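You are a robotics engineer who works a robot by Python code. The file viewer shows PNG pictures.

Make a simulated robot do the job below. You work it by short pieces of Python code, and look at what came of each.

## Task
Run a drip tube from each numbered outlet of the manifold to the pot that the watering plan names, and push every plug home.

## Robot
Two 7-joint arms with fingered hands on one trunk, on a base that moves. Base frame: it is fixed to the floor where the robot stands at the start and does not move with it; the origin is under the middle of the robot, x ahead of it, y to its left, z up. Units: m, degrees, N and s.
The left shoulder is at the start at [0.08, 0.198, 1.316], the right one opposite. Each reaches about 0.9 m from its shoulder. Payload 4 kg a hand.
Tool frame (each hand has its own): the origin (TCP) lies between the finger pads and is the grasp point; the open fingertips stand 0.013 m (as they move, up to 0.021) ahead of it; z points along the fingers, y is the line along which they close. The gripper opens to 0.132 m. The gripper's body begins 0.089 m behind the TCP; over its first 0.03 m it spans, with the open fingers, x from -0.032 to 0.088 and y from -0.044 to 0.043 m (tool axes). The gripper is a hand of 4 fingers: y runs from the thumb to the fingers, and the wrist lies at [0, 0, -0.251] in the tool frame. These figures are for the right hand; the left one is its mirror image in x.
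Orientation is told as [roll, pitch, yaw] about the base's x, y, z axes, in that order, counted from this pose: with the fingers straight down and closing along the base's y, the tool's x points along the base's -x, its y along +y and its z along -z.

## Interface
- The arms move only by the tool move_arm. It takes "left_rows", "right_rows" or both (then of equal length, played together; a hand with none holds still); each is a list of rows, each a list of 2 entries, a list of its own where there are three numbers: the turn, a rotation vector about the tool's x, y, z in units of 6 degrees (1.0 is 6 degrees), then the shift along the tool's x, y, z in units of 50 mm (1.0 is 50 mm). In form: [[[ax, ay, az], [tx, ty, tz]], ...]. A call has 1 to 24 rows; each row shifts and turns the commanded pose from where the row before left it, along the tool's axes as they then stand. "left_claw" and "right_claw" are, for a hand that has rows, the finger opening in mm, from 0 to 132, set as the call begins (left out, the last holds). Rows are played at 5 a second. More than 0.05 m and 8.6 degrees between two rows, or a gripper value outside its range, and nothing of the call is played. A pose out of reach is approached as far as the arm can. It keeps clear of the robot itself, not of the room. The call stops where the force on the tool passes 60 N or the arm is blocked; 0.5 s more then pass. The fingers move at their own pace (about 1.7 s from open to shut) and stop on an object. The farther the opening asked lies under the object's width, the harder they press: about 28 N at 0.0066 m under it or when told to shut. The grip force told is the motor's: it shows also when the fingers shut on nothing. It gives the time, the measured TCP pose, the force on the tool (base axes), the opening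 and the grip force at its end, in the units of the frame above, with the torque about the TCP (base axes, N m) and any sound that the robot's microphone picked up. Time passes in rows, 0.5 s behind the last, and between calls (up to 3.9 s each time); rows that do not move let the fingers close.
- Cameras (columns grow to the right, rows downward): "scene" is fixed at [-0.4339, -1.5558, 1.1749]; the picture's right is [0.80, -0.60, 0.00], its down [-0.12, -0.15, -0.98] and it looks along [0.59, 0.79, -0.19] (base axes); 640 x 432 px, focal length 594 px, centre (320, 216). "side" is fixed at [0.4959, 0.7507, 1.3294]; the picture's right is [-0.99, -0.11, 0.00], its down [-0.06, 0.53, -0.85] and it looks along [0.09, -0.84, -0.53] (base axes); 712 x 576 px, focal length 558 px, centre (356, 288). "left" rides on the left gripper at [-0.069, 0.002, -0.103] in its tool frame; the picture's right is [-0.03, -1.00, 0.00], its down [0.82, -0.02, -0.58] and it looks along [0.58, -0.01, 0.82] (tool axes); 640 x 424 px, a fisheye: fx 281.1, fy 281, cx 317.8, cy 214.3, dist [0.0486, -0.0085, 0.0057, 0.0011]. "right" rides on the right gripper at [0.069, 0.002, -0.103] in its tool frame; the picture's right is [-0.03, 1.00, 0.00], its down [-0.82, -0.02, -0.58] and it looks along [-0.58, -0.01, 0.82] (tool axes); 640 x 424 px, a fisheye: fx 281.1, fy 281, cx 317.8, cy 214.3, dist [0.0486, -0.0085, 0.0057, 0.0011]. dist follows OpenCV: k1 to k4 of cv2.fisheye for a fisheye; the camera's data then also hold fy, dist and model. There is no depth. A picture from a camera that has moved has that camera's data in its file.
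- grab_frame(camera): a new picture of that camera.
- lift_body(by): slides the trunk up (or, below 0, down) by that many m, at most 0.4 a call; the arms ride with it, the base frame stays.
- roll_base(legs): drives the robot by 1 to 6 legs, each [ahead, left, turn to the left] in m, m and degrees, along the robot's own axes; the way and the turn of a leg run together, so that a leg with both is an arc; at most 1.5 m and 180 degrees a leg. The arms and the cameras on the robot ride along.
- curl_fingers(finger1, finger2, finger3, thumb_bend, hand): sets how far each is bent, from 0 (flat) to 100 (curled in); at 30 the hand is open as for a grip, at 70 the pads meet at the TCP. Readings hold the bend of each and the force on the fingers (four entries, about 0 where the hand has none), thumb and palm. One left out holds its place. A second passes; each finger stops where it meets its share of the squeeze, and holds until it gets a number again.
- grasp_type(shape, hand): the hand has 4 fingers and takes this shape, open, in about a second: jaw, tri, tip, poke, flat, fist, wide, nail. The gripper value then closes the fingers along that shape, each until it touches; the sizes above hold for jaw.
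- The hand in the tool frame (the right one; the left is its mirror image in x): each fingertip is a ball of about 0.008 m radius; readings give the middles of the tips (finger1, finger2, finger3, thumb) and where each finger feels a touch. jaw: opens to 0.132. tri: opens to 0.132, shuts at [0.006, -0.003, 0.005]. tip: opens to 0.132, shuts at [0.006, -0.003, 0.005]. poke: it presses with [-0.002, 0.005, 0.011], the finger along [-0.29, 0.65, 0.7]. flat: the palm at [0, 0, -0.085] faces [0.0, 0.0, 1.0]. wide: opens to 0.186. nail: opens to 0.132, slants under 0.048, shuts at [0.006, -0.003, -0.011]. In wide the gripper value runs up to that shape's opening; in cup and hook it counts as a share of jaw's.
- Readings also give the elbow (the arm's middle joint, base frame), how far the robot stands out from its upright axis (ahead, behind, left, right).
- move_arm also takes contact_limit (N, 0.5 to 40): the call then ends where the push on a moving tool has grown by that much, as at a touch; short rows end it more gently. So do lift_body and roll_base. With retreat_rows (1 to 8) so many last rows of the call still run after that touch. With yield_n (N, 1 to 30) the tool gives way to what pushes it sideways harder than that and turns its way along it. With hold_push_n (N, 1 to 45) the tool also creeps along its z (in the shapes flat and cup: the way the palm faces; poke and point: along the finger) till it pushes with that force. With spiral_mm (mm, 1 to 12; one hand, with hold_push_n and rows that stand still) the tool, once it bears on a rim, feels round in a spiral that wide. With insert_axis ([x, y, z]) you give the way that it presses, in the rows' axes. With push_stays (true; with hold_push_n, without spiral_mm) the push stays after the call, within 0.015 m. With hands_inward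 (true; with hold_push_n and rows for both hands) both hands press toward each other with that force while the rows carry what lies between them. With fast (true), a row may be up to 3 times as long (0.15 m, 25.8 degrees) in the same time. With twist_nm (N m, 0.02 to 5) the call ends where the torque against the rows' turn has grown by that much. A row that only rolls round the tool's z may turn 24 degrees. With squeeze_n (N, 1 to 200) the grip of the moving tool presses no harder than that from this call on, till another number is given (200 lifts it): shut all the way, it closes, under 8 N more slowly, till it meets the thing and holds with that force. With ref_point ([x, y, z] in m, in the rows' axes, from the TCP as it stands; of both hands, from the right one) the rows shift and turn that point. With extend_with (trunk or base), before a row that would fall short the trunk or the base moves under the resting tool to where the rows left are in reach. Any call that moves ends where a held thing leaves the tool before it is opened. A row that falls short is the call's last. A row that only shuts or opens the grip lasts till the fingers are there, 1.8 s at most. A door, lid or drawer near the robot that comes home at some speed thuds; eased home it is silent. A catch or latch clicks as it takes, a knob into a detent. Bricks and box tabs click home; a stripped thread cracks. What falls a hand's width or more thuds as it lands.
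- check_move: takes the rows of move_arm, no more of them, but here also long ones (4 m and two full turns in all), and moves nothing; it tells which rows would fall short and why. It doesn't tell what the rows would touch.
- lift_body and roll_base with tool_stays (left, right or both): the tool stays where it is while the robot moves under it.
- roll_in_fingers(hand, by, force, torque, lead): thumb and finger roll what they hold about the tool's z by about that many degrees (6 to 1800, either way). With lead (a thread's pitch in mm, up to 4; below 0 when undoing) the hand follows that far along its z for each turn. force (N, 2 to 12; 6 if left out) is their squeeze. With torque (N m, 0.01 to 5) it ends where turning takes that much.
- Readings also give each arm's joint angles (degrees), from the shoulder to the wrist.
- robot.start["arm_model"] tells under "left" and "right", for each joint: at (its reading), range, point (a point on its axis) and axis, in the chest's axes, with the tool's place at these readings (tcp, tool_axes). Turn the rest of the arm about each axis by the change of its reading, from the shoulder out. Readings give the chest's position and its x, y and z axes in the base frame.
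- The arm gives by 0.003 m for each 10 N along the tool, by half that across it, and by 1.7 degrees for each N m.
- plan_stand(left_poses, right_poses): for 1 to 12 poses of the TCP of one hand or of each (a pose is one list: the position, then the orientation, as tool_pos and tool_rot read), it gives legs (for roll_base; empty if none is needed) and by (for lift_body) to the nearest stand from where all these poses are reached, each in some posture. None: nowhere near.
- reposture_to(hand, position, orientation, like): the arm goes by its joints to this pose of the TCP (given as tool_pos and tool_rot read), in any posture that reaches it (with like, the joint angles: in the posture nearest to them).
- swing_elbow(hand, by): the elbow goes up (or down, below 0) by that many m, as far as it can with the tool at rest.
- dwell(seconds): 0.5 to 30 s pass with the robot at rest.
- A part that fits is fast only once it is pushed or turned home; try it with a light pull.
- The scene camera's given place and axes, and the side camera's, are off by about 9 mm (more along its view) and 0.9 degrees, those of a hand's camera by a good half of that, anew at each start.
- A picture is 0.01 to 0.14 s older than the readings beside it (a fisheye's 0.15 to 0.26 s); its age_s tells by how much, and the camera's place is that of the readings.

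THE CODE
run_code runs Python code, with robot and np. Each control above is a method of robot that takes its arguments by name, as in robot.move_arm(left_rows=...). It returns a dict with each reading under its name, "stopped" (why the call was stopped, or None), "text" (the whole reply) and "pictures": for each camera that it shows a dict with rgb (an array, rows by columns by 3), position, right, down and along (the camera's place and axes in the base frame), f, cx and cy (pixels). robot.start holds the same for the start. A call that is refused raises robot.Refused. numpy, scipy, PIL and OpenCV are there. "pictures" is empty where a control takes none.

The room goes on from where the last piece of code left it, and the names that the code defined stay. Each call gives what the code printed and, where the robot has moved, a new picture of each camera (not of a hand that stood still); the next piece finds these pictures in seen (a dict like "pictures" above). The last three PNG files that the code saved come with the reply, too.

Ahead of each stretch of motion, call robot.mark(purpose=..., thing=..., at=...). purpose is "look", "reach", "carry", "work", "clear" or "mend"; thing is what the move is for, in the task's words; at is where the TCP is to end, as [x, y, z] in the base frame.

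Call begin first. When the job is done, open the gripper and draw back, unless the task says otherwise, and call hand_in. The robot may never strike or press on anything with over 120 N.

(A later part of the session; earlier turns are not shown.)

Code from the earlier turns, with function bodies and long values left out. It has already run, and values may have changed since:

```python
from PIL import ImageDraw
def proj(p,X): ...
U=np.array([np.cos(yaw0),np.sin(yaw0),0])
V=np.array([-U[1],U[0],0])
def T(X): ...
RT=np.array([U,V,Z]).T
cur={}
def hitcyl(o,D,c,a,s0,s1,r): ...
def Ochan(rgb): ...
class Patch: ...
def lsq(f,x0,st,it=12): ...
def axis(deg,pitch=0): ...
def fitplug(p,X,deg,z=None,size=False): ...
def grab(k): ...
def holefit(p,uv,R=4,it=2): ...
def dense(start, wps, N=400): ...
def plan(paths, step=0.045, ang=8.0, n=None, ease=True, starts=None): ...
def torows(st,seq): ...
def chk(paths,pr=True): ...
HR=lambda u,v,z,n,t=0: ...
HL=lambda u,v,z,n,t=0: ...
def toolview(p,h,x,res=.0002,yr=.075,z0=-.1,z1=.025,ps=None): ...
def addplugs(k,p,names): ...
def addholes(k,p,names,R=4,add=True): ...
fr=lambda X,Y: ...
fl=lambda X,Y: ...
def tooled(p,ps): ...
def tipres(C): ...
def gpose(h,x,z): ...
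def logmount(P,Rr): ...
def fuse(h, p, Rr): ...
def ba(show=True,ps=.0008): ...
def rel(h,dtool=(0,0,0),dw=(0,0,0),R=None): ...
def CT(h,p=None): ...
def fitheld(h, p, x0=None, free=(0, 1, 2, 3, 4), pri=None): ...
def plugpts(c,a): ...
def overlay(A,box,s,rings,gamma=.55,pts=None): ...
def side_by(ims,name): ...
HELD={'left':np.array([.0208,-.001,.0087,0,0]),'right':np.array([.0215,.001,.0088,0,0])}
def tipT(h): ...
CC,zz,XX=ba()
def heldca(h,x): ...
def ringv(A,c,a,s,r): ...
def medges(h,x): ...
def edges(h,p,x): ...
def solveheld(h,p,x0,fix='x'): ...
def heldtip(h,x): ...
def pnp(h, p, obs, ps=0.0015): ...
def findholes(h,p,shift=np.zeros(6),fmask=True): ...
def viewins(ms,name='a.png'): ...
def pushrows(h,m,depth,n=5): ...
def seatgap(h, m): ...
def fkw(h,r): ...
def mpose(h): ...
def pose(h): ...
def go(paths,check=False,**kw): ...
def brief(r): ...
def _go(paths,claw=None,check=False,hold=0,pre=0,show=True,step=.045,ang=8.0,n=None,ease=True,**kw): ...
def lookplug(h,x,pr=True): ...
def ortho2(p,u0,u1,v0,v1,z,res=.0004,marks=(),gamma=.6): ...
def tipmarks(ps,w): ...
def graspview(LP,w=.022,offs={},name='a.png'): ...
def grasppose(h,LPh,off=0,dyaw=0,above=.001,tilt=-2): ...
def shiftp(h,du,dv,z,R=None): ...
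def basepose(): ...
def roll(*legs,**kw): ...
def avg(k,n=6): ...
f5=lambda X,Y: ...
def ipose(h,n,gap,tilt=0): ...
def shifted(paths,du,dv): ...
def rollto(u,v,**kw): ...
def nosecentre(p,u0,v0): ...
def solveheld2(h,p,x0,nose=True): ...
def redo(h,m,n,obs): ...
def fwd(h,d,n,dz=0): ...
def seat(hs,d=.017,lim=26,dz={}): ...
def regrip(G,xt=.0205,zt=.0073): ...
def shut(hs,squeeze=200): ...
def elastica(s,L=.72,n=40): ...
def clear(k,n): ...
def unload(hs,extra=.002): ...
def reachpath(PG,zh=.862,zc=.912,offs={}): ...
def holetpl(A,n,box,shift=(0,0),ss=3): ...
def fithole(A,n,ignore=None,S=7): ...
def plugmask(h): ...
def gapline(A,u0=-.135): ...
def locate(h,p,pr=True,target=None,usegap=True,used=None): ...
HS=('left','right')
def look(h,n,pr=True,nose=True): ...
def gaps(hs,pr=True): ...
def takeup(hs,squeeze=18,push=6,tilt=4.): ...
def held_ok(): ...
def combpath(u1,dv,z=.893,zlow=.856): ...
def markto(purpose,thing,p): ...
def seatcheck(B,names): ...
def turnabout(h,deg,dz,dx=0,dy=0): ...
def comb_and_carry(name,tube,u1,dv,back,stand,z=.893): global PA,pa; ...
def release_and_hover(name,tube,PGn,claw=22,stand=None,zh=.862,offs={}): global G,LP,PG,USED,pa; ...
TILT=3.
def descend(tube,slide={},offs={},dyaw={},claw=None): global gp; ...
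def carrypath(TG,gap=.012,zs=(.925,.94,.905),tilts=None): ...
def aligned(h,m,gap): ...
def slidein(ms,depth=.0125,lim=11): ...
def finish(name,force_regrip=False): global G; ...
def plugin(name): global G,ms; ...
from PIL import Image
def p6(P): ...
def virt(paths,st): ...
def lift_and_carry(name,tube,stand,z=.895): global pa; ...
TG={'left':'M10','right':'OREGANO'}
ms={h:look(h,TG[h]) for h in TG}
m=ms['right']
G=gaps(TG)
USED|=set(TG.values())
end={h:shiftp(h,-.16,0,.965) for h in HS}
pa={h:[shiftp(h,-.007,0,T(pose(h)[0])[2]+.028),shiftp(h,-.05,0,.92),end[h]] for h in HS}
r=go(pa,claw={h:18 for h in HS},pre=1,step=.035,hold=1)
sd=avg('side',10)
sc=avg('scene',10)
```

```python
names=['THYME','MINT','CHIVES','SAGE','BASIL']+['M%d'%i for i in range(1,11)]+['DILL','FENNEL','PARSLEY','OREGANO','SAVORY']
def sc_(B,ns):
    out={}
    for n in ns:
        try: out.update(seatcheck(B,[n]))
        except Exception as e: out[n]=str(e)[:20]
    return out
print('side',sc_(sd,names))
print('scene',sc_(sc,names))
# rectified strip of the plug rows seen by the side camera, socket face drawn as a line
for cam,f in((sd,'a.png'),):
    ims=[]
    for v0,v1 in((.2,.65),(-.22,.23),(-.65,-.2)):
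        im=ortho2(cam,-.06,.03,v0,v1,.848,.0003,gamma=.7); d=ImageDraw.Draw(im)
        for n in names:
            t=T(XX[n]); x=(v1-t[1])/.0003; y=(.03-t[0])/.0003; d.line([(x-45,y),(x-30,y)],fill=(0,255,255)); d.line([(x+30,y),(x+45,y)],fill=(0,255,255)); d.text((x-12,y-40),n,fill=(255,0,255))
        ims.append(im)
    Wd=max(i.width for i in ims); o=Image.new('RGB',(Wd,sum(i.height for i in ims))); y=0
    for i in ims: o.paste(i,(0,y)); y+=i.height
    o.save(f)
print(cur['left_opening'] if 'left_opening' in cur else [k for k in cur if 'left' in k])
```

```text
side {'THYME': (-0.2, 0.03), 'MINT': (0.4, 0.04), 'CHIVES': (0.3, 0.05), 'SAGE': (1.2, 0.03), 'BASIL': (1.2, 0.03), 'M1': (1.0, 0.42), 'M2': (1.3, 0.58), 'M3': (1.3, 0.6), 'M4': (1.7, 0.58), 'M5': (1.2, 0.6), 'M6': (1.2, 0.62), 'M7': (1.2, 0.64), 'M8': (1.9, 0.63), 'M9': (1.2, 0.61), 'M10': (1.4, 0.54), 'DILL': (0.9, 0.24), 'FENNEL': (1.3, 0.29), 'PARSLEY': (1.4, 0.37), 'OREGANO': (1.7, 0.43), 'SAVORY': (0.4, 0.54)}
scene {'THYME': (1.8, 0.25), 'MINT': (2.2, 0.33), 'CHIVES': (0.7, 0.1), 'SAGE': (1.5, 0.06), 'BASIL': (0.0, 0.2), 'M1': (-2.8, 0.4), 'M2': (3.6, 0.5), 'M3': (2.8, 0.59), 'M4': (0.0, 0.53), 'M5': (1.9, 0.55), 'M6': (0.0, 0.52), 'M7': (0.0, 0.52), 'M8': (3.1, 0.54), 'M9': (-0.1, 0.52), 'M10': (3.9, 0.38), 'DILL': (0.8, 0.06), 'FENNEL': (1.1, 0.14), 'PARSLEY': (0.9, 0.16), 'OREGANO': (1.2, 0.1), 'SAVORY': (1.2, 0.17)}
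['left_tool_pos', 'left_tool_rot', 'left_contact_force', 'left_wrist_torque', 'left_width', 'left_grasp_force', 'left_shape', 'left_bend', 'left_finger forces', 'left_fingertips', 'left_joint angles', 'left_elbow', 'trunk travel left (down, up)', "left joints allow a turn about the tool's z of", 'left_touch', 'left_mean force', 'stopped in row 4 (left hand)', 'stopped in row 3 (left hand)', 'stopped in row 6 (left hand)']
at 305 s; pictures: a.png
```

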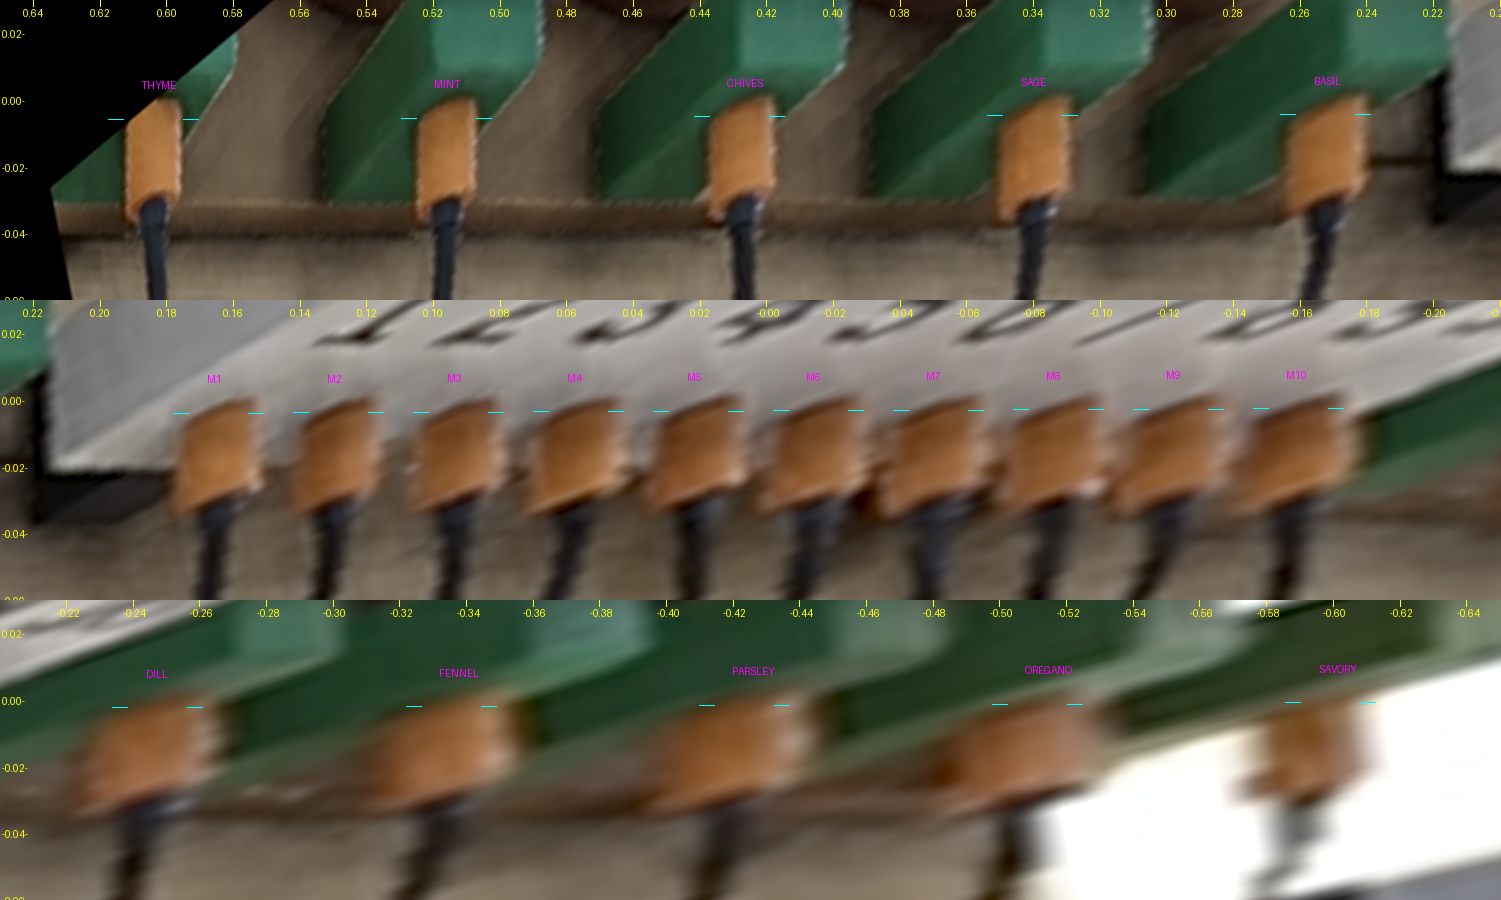

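```python
from scipy import ndimage as ndi
def edges(B,n,O):
    # profile of orangeness along the plug's top line as the camera sees it
    c=XX[n]; w=B['position']-(c-.0135*U); w-=U*(w@U); w/=np.linalg.norm(w); s=np.cross(U,w)
    us=np.arange(-.040,.012,.0001); prof=0
    for a in np.radians(np.arange(-35,36,10)):
        q=proj(B,np.array([c+U*u+.007*(np.cos(a)*w+np.sin(a)*s) for u in us])); prof=prof+ndi.map_coordinates(O,[q[:,1],q[:,0]],order=1)
    mid=prof[(us>-.02)&(us<-.008)].mean(); lo=prof[us<-.035].mean(); hi=prof[us>.007].mean()
    i=np.argmax(prof>(mid+lo)/2); j=len(us)-1-np.argmax(prof[::-1]>(mid+hi)/2)
    return round(us[i]*1000,1),round(us[j]*1000,1)
sd=avg('side',16); O=sd['rgb'][...,0].astype(float)-sd['rgb'][...,2]
print({n:edges(sd,n,O) for n in names[1:-1]})
Lc=avg('left',8); O=Lc['rgb'][...,0].astype(float)-Lc['rgb'][...,2]
print('left cam',{n:edges(Lc,n,O) for n in('M8','M9','M10')})
Rc=avg('right',8); O=Rc['rgb'][...,0].astype(float)-Rc['rgb'][...,2]
print('right cam',{n:edges(Rc,n,O) for n in('M4','M5','M6','M7','M8','M9','M10')})
Image.fromarray(Lc['rgb']).crop((285,255,405,330)).resize((1440,900),Image.BICUBIC).save('a.png')
Image.fromarray(sd['rgb']).crop((185,200,295,310)).resize((1210,1210),Image.BICUBIC).save('b.png')
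```

```text
{'MINT': (np.float64(-28.1), np.float64(-0.5)), 'CHIVES': (np.float64(-27.5), np.float64(-0.7)), 'SAGE': (np.float64(-28.6), np.float64(-1.1)), 'BASIL': (np.float64(-28.1), np.float64(-1.2)), 'M1': (np.float64(-27.9), np.float64(-2.2)), 'M2': (np.float64(-28.5), np.float64(-2.8)), 'M3': (np.float64(-28.0), np.float64(-2.9)), 'M4': (np.float64(-28.9), np.float64(-2.9)), 'M5': (np.float64(-27.9), np.float64(-2.5)), 'M6': (np.float64(-28.6), np.float64(-2.8)), 'M7': (np.float64(-28.1), np.float64(-2.6)), 'M8': (np.float64(-28.5), np.float64(-2.9)), 'M9': (np.float64(-27.7), np.float64(-2.7)), 'M10': (np.float64(-28.3), np.float64(-3.8)), 'DILL': (np.float64(-26.9), np.float64(-0.7)), 'FENNEL': (np.float64(-27.2), np.float64(-0.9)), 'PARSLEY': (np.float64(-27.8), np.float64(-0.6)), 'OREGANO': (np.float64(-28.2), np.float64(-1.5))}
left cam {'M8': (np.float64(-30.1), np.float64(-3.5)), 'M9': (np.float64(-30.5), np.float64(-3.6)), 'M10': (np.float64(-30.6), np.float64(-2.8))}
right cam {'M4': (np.float64(-25.9), np.float64(-3.4)), 'M5': (np.float64(-27.9), np.float64(-3.0)), 'M6': (np.float64(-27.3), np.float64(-3.0)), 'M7': (np.float64(-27.4), np.float64(-3.2)), 'M8': (np.float64(-27.8), np.float64(-3.2)), 'M9': (np.float64(-27.9), np.float64(-3.4)), 'M10': (np.float64(-28.0), np.float64(-2.9))}
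at 305 s; pictures: a.png, b.png
```

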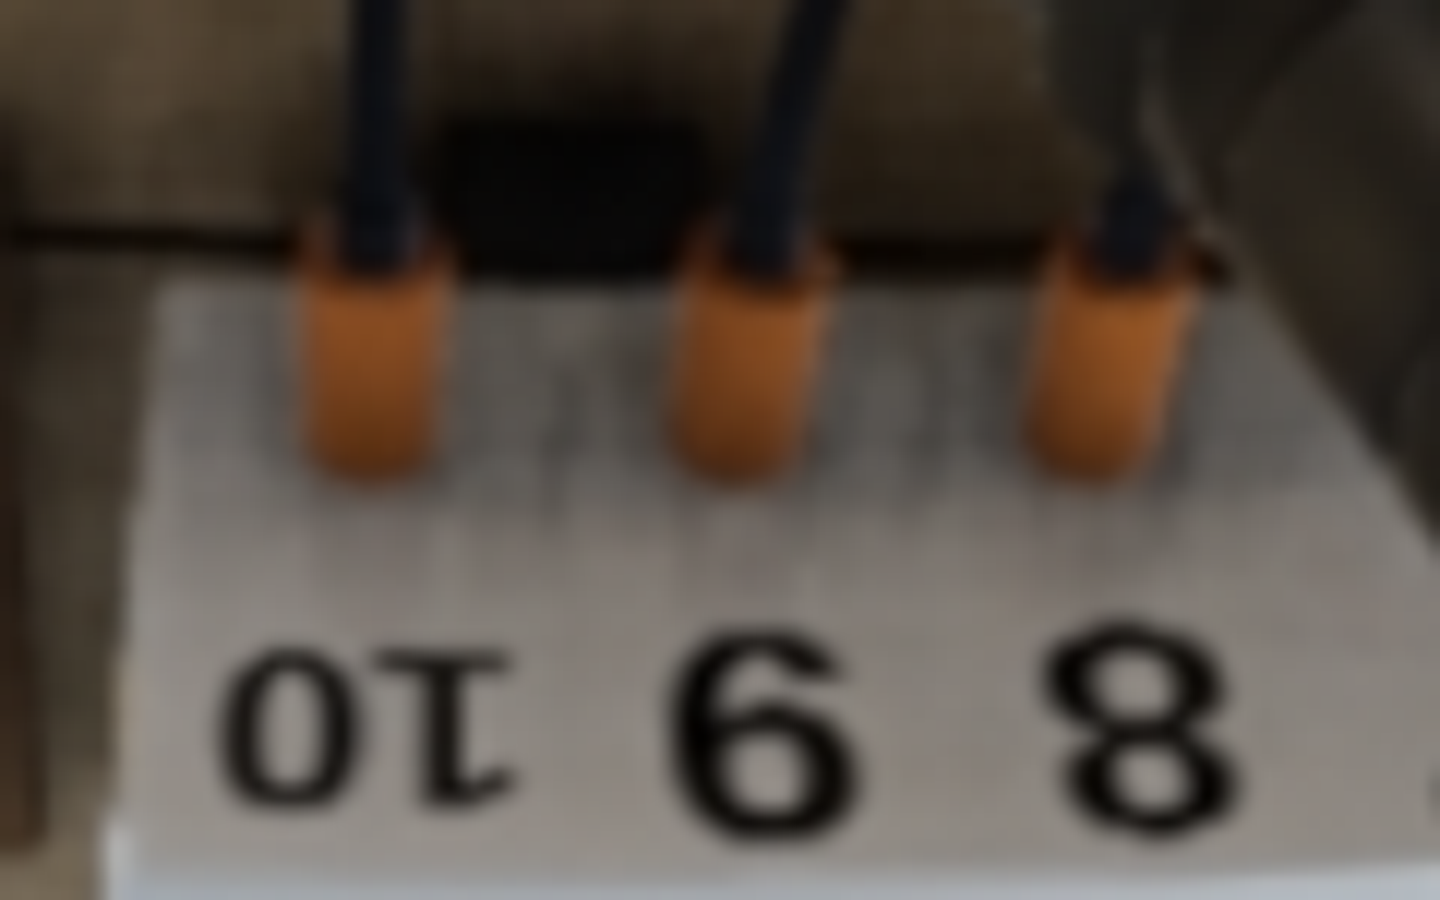

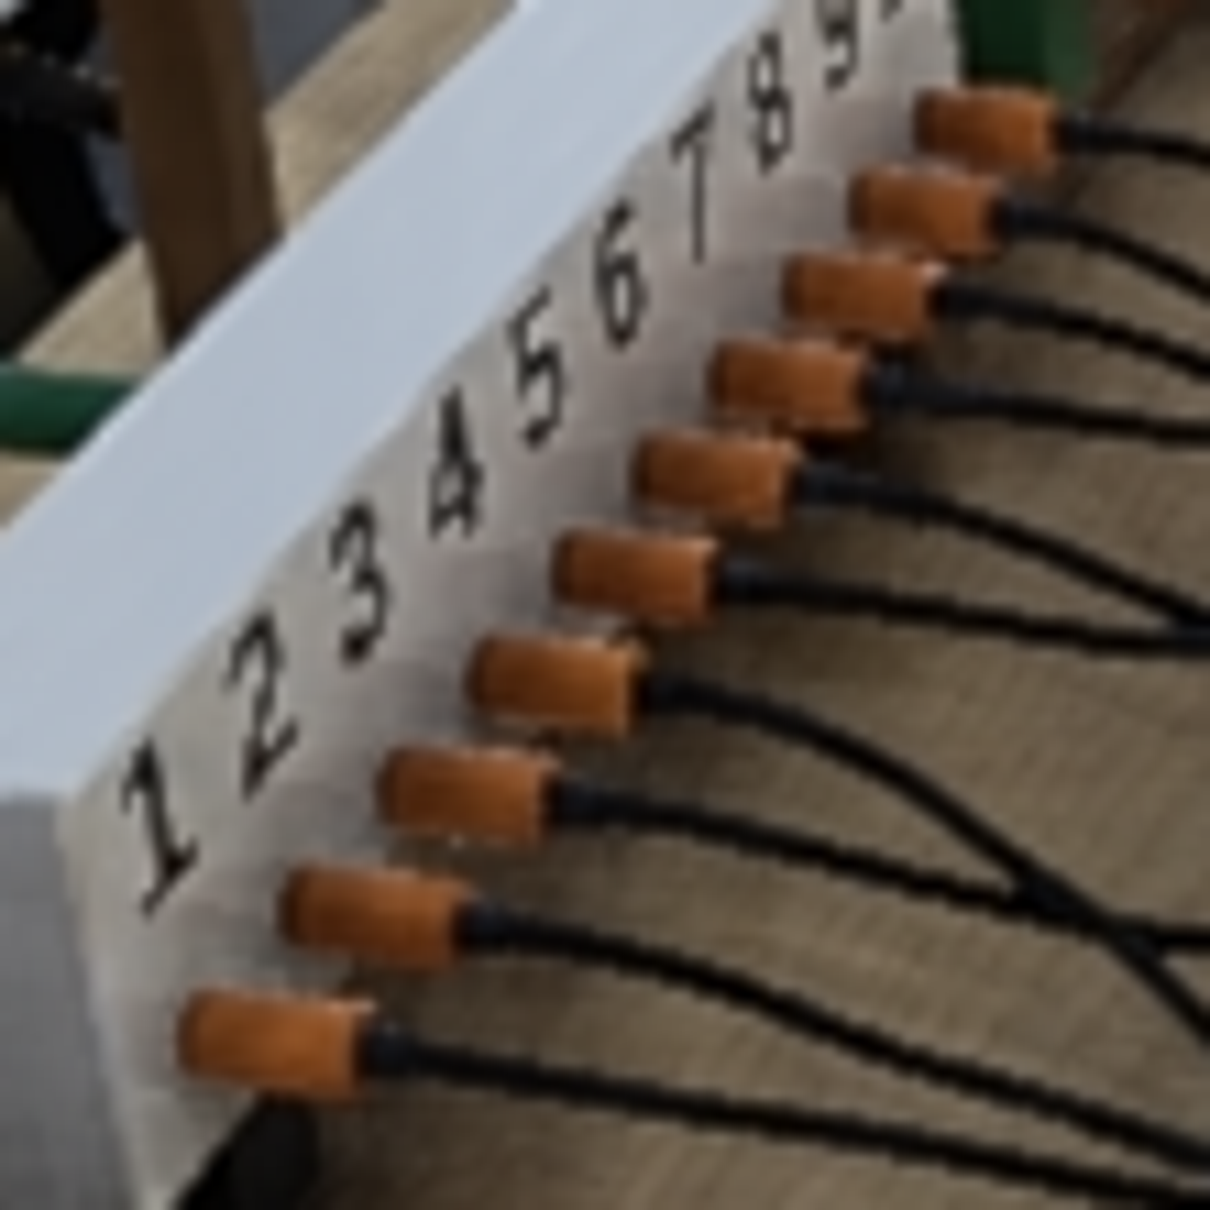

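```python
pa={h:[shiftp(h,-.05,0,1.0)] for h in HS}
r=go(pa,check=True,step=.02); assert r['ok']
markto('clear','drip tubes, all plugged in',pa['left'][-1][0])
r=go(pa,claw={h:80 for h in HS},step=.02); print(cur['left_width'],cur['right_width'])
```

```text
5 rows: every row is in reach
t 306.9 stopped None heard None | left [-0.2484 -0.1595  0.9979] F [-0.3 -0.1  0.1] g 0.1 ff [0.0, 0.0, 0.0, 0.0] | right [-0.2425 -0.5095  0.9972] F [0.9 0.4 0.3] g 0.1 ff [0.1, 0.0, 0.1, 0.0]
   err {'left': array([-2.4, -0.7, -2.1]), 'right': array([-0.8,  1. , -2.8])}
0.0791 0.0794
at 307 s; pictures: scene, right, left, side
```

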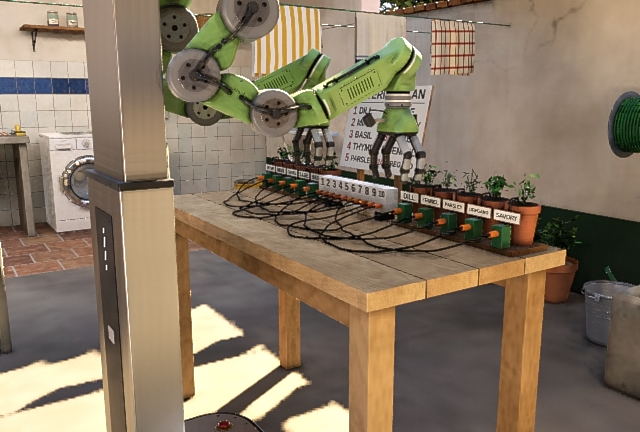

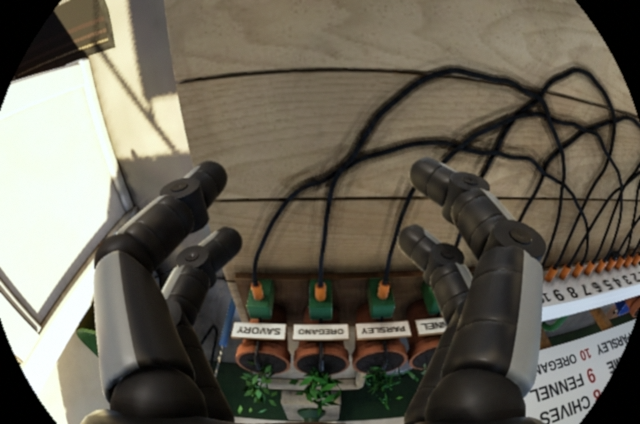

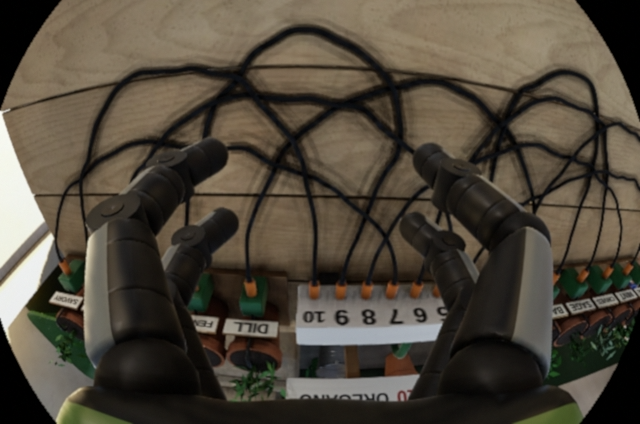

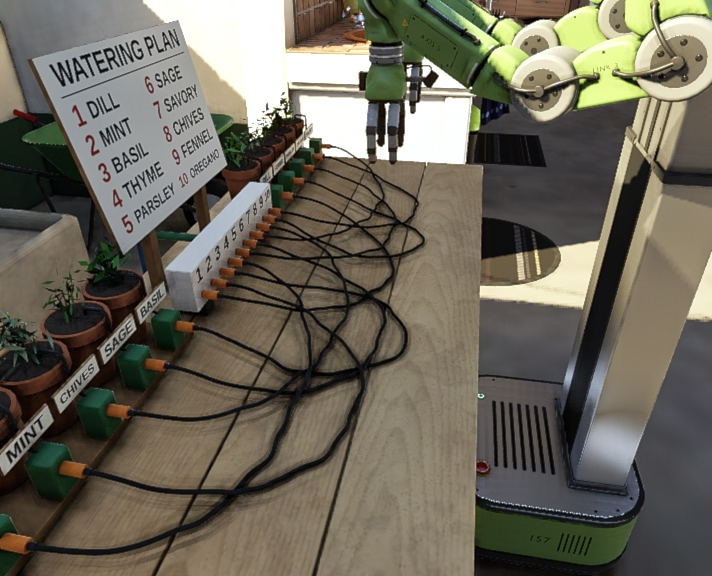

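Request:
hand_in()

```text
Handed in.
```

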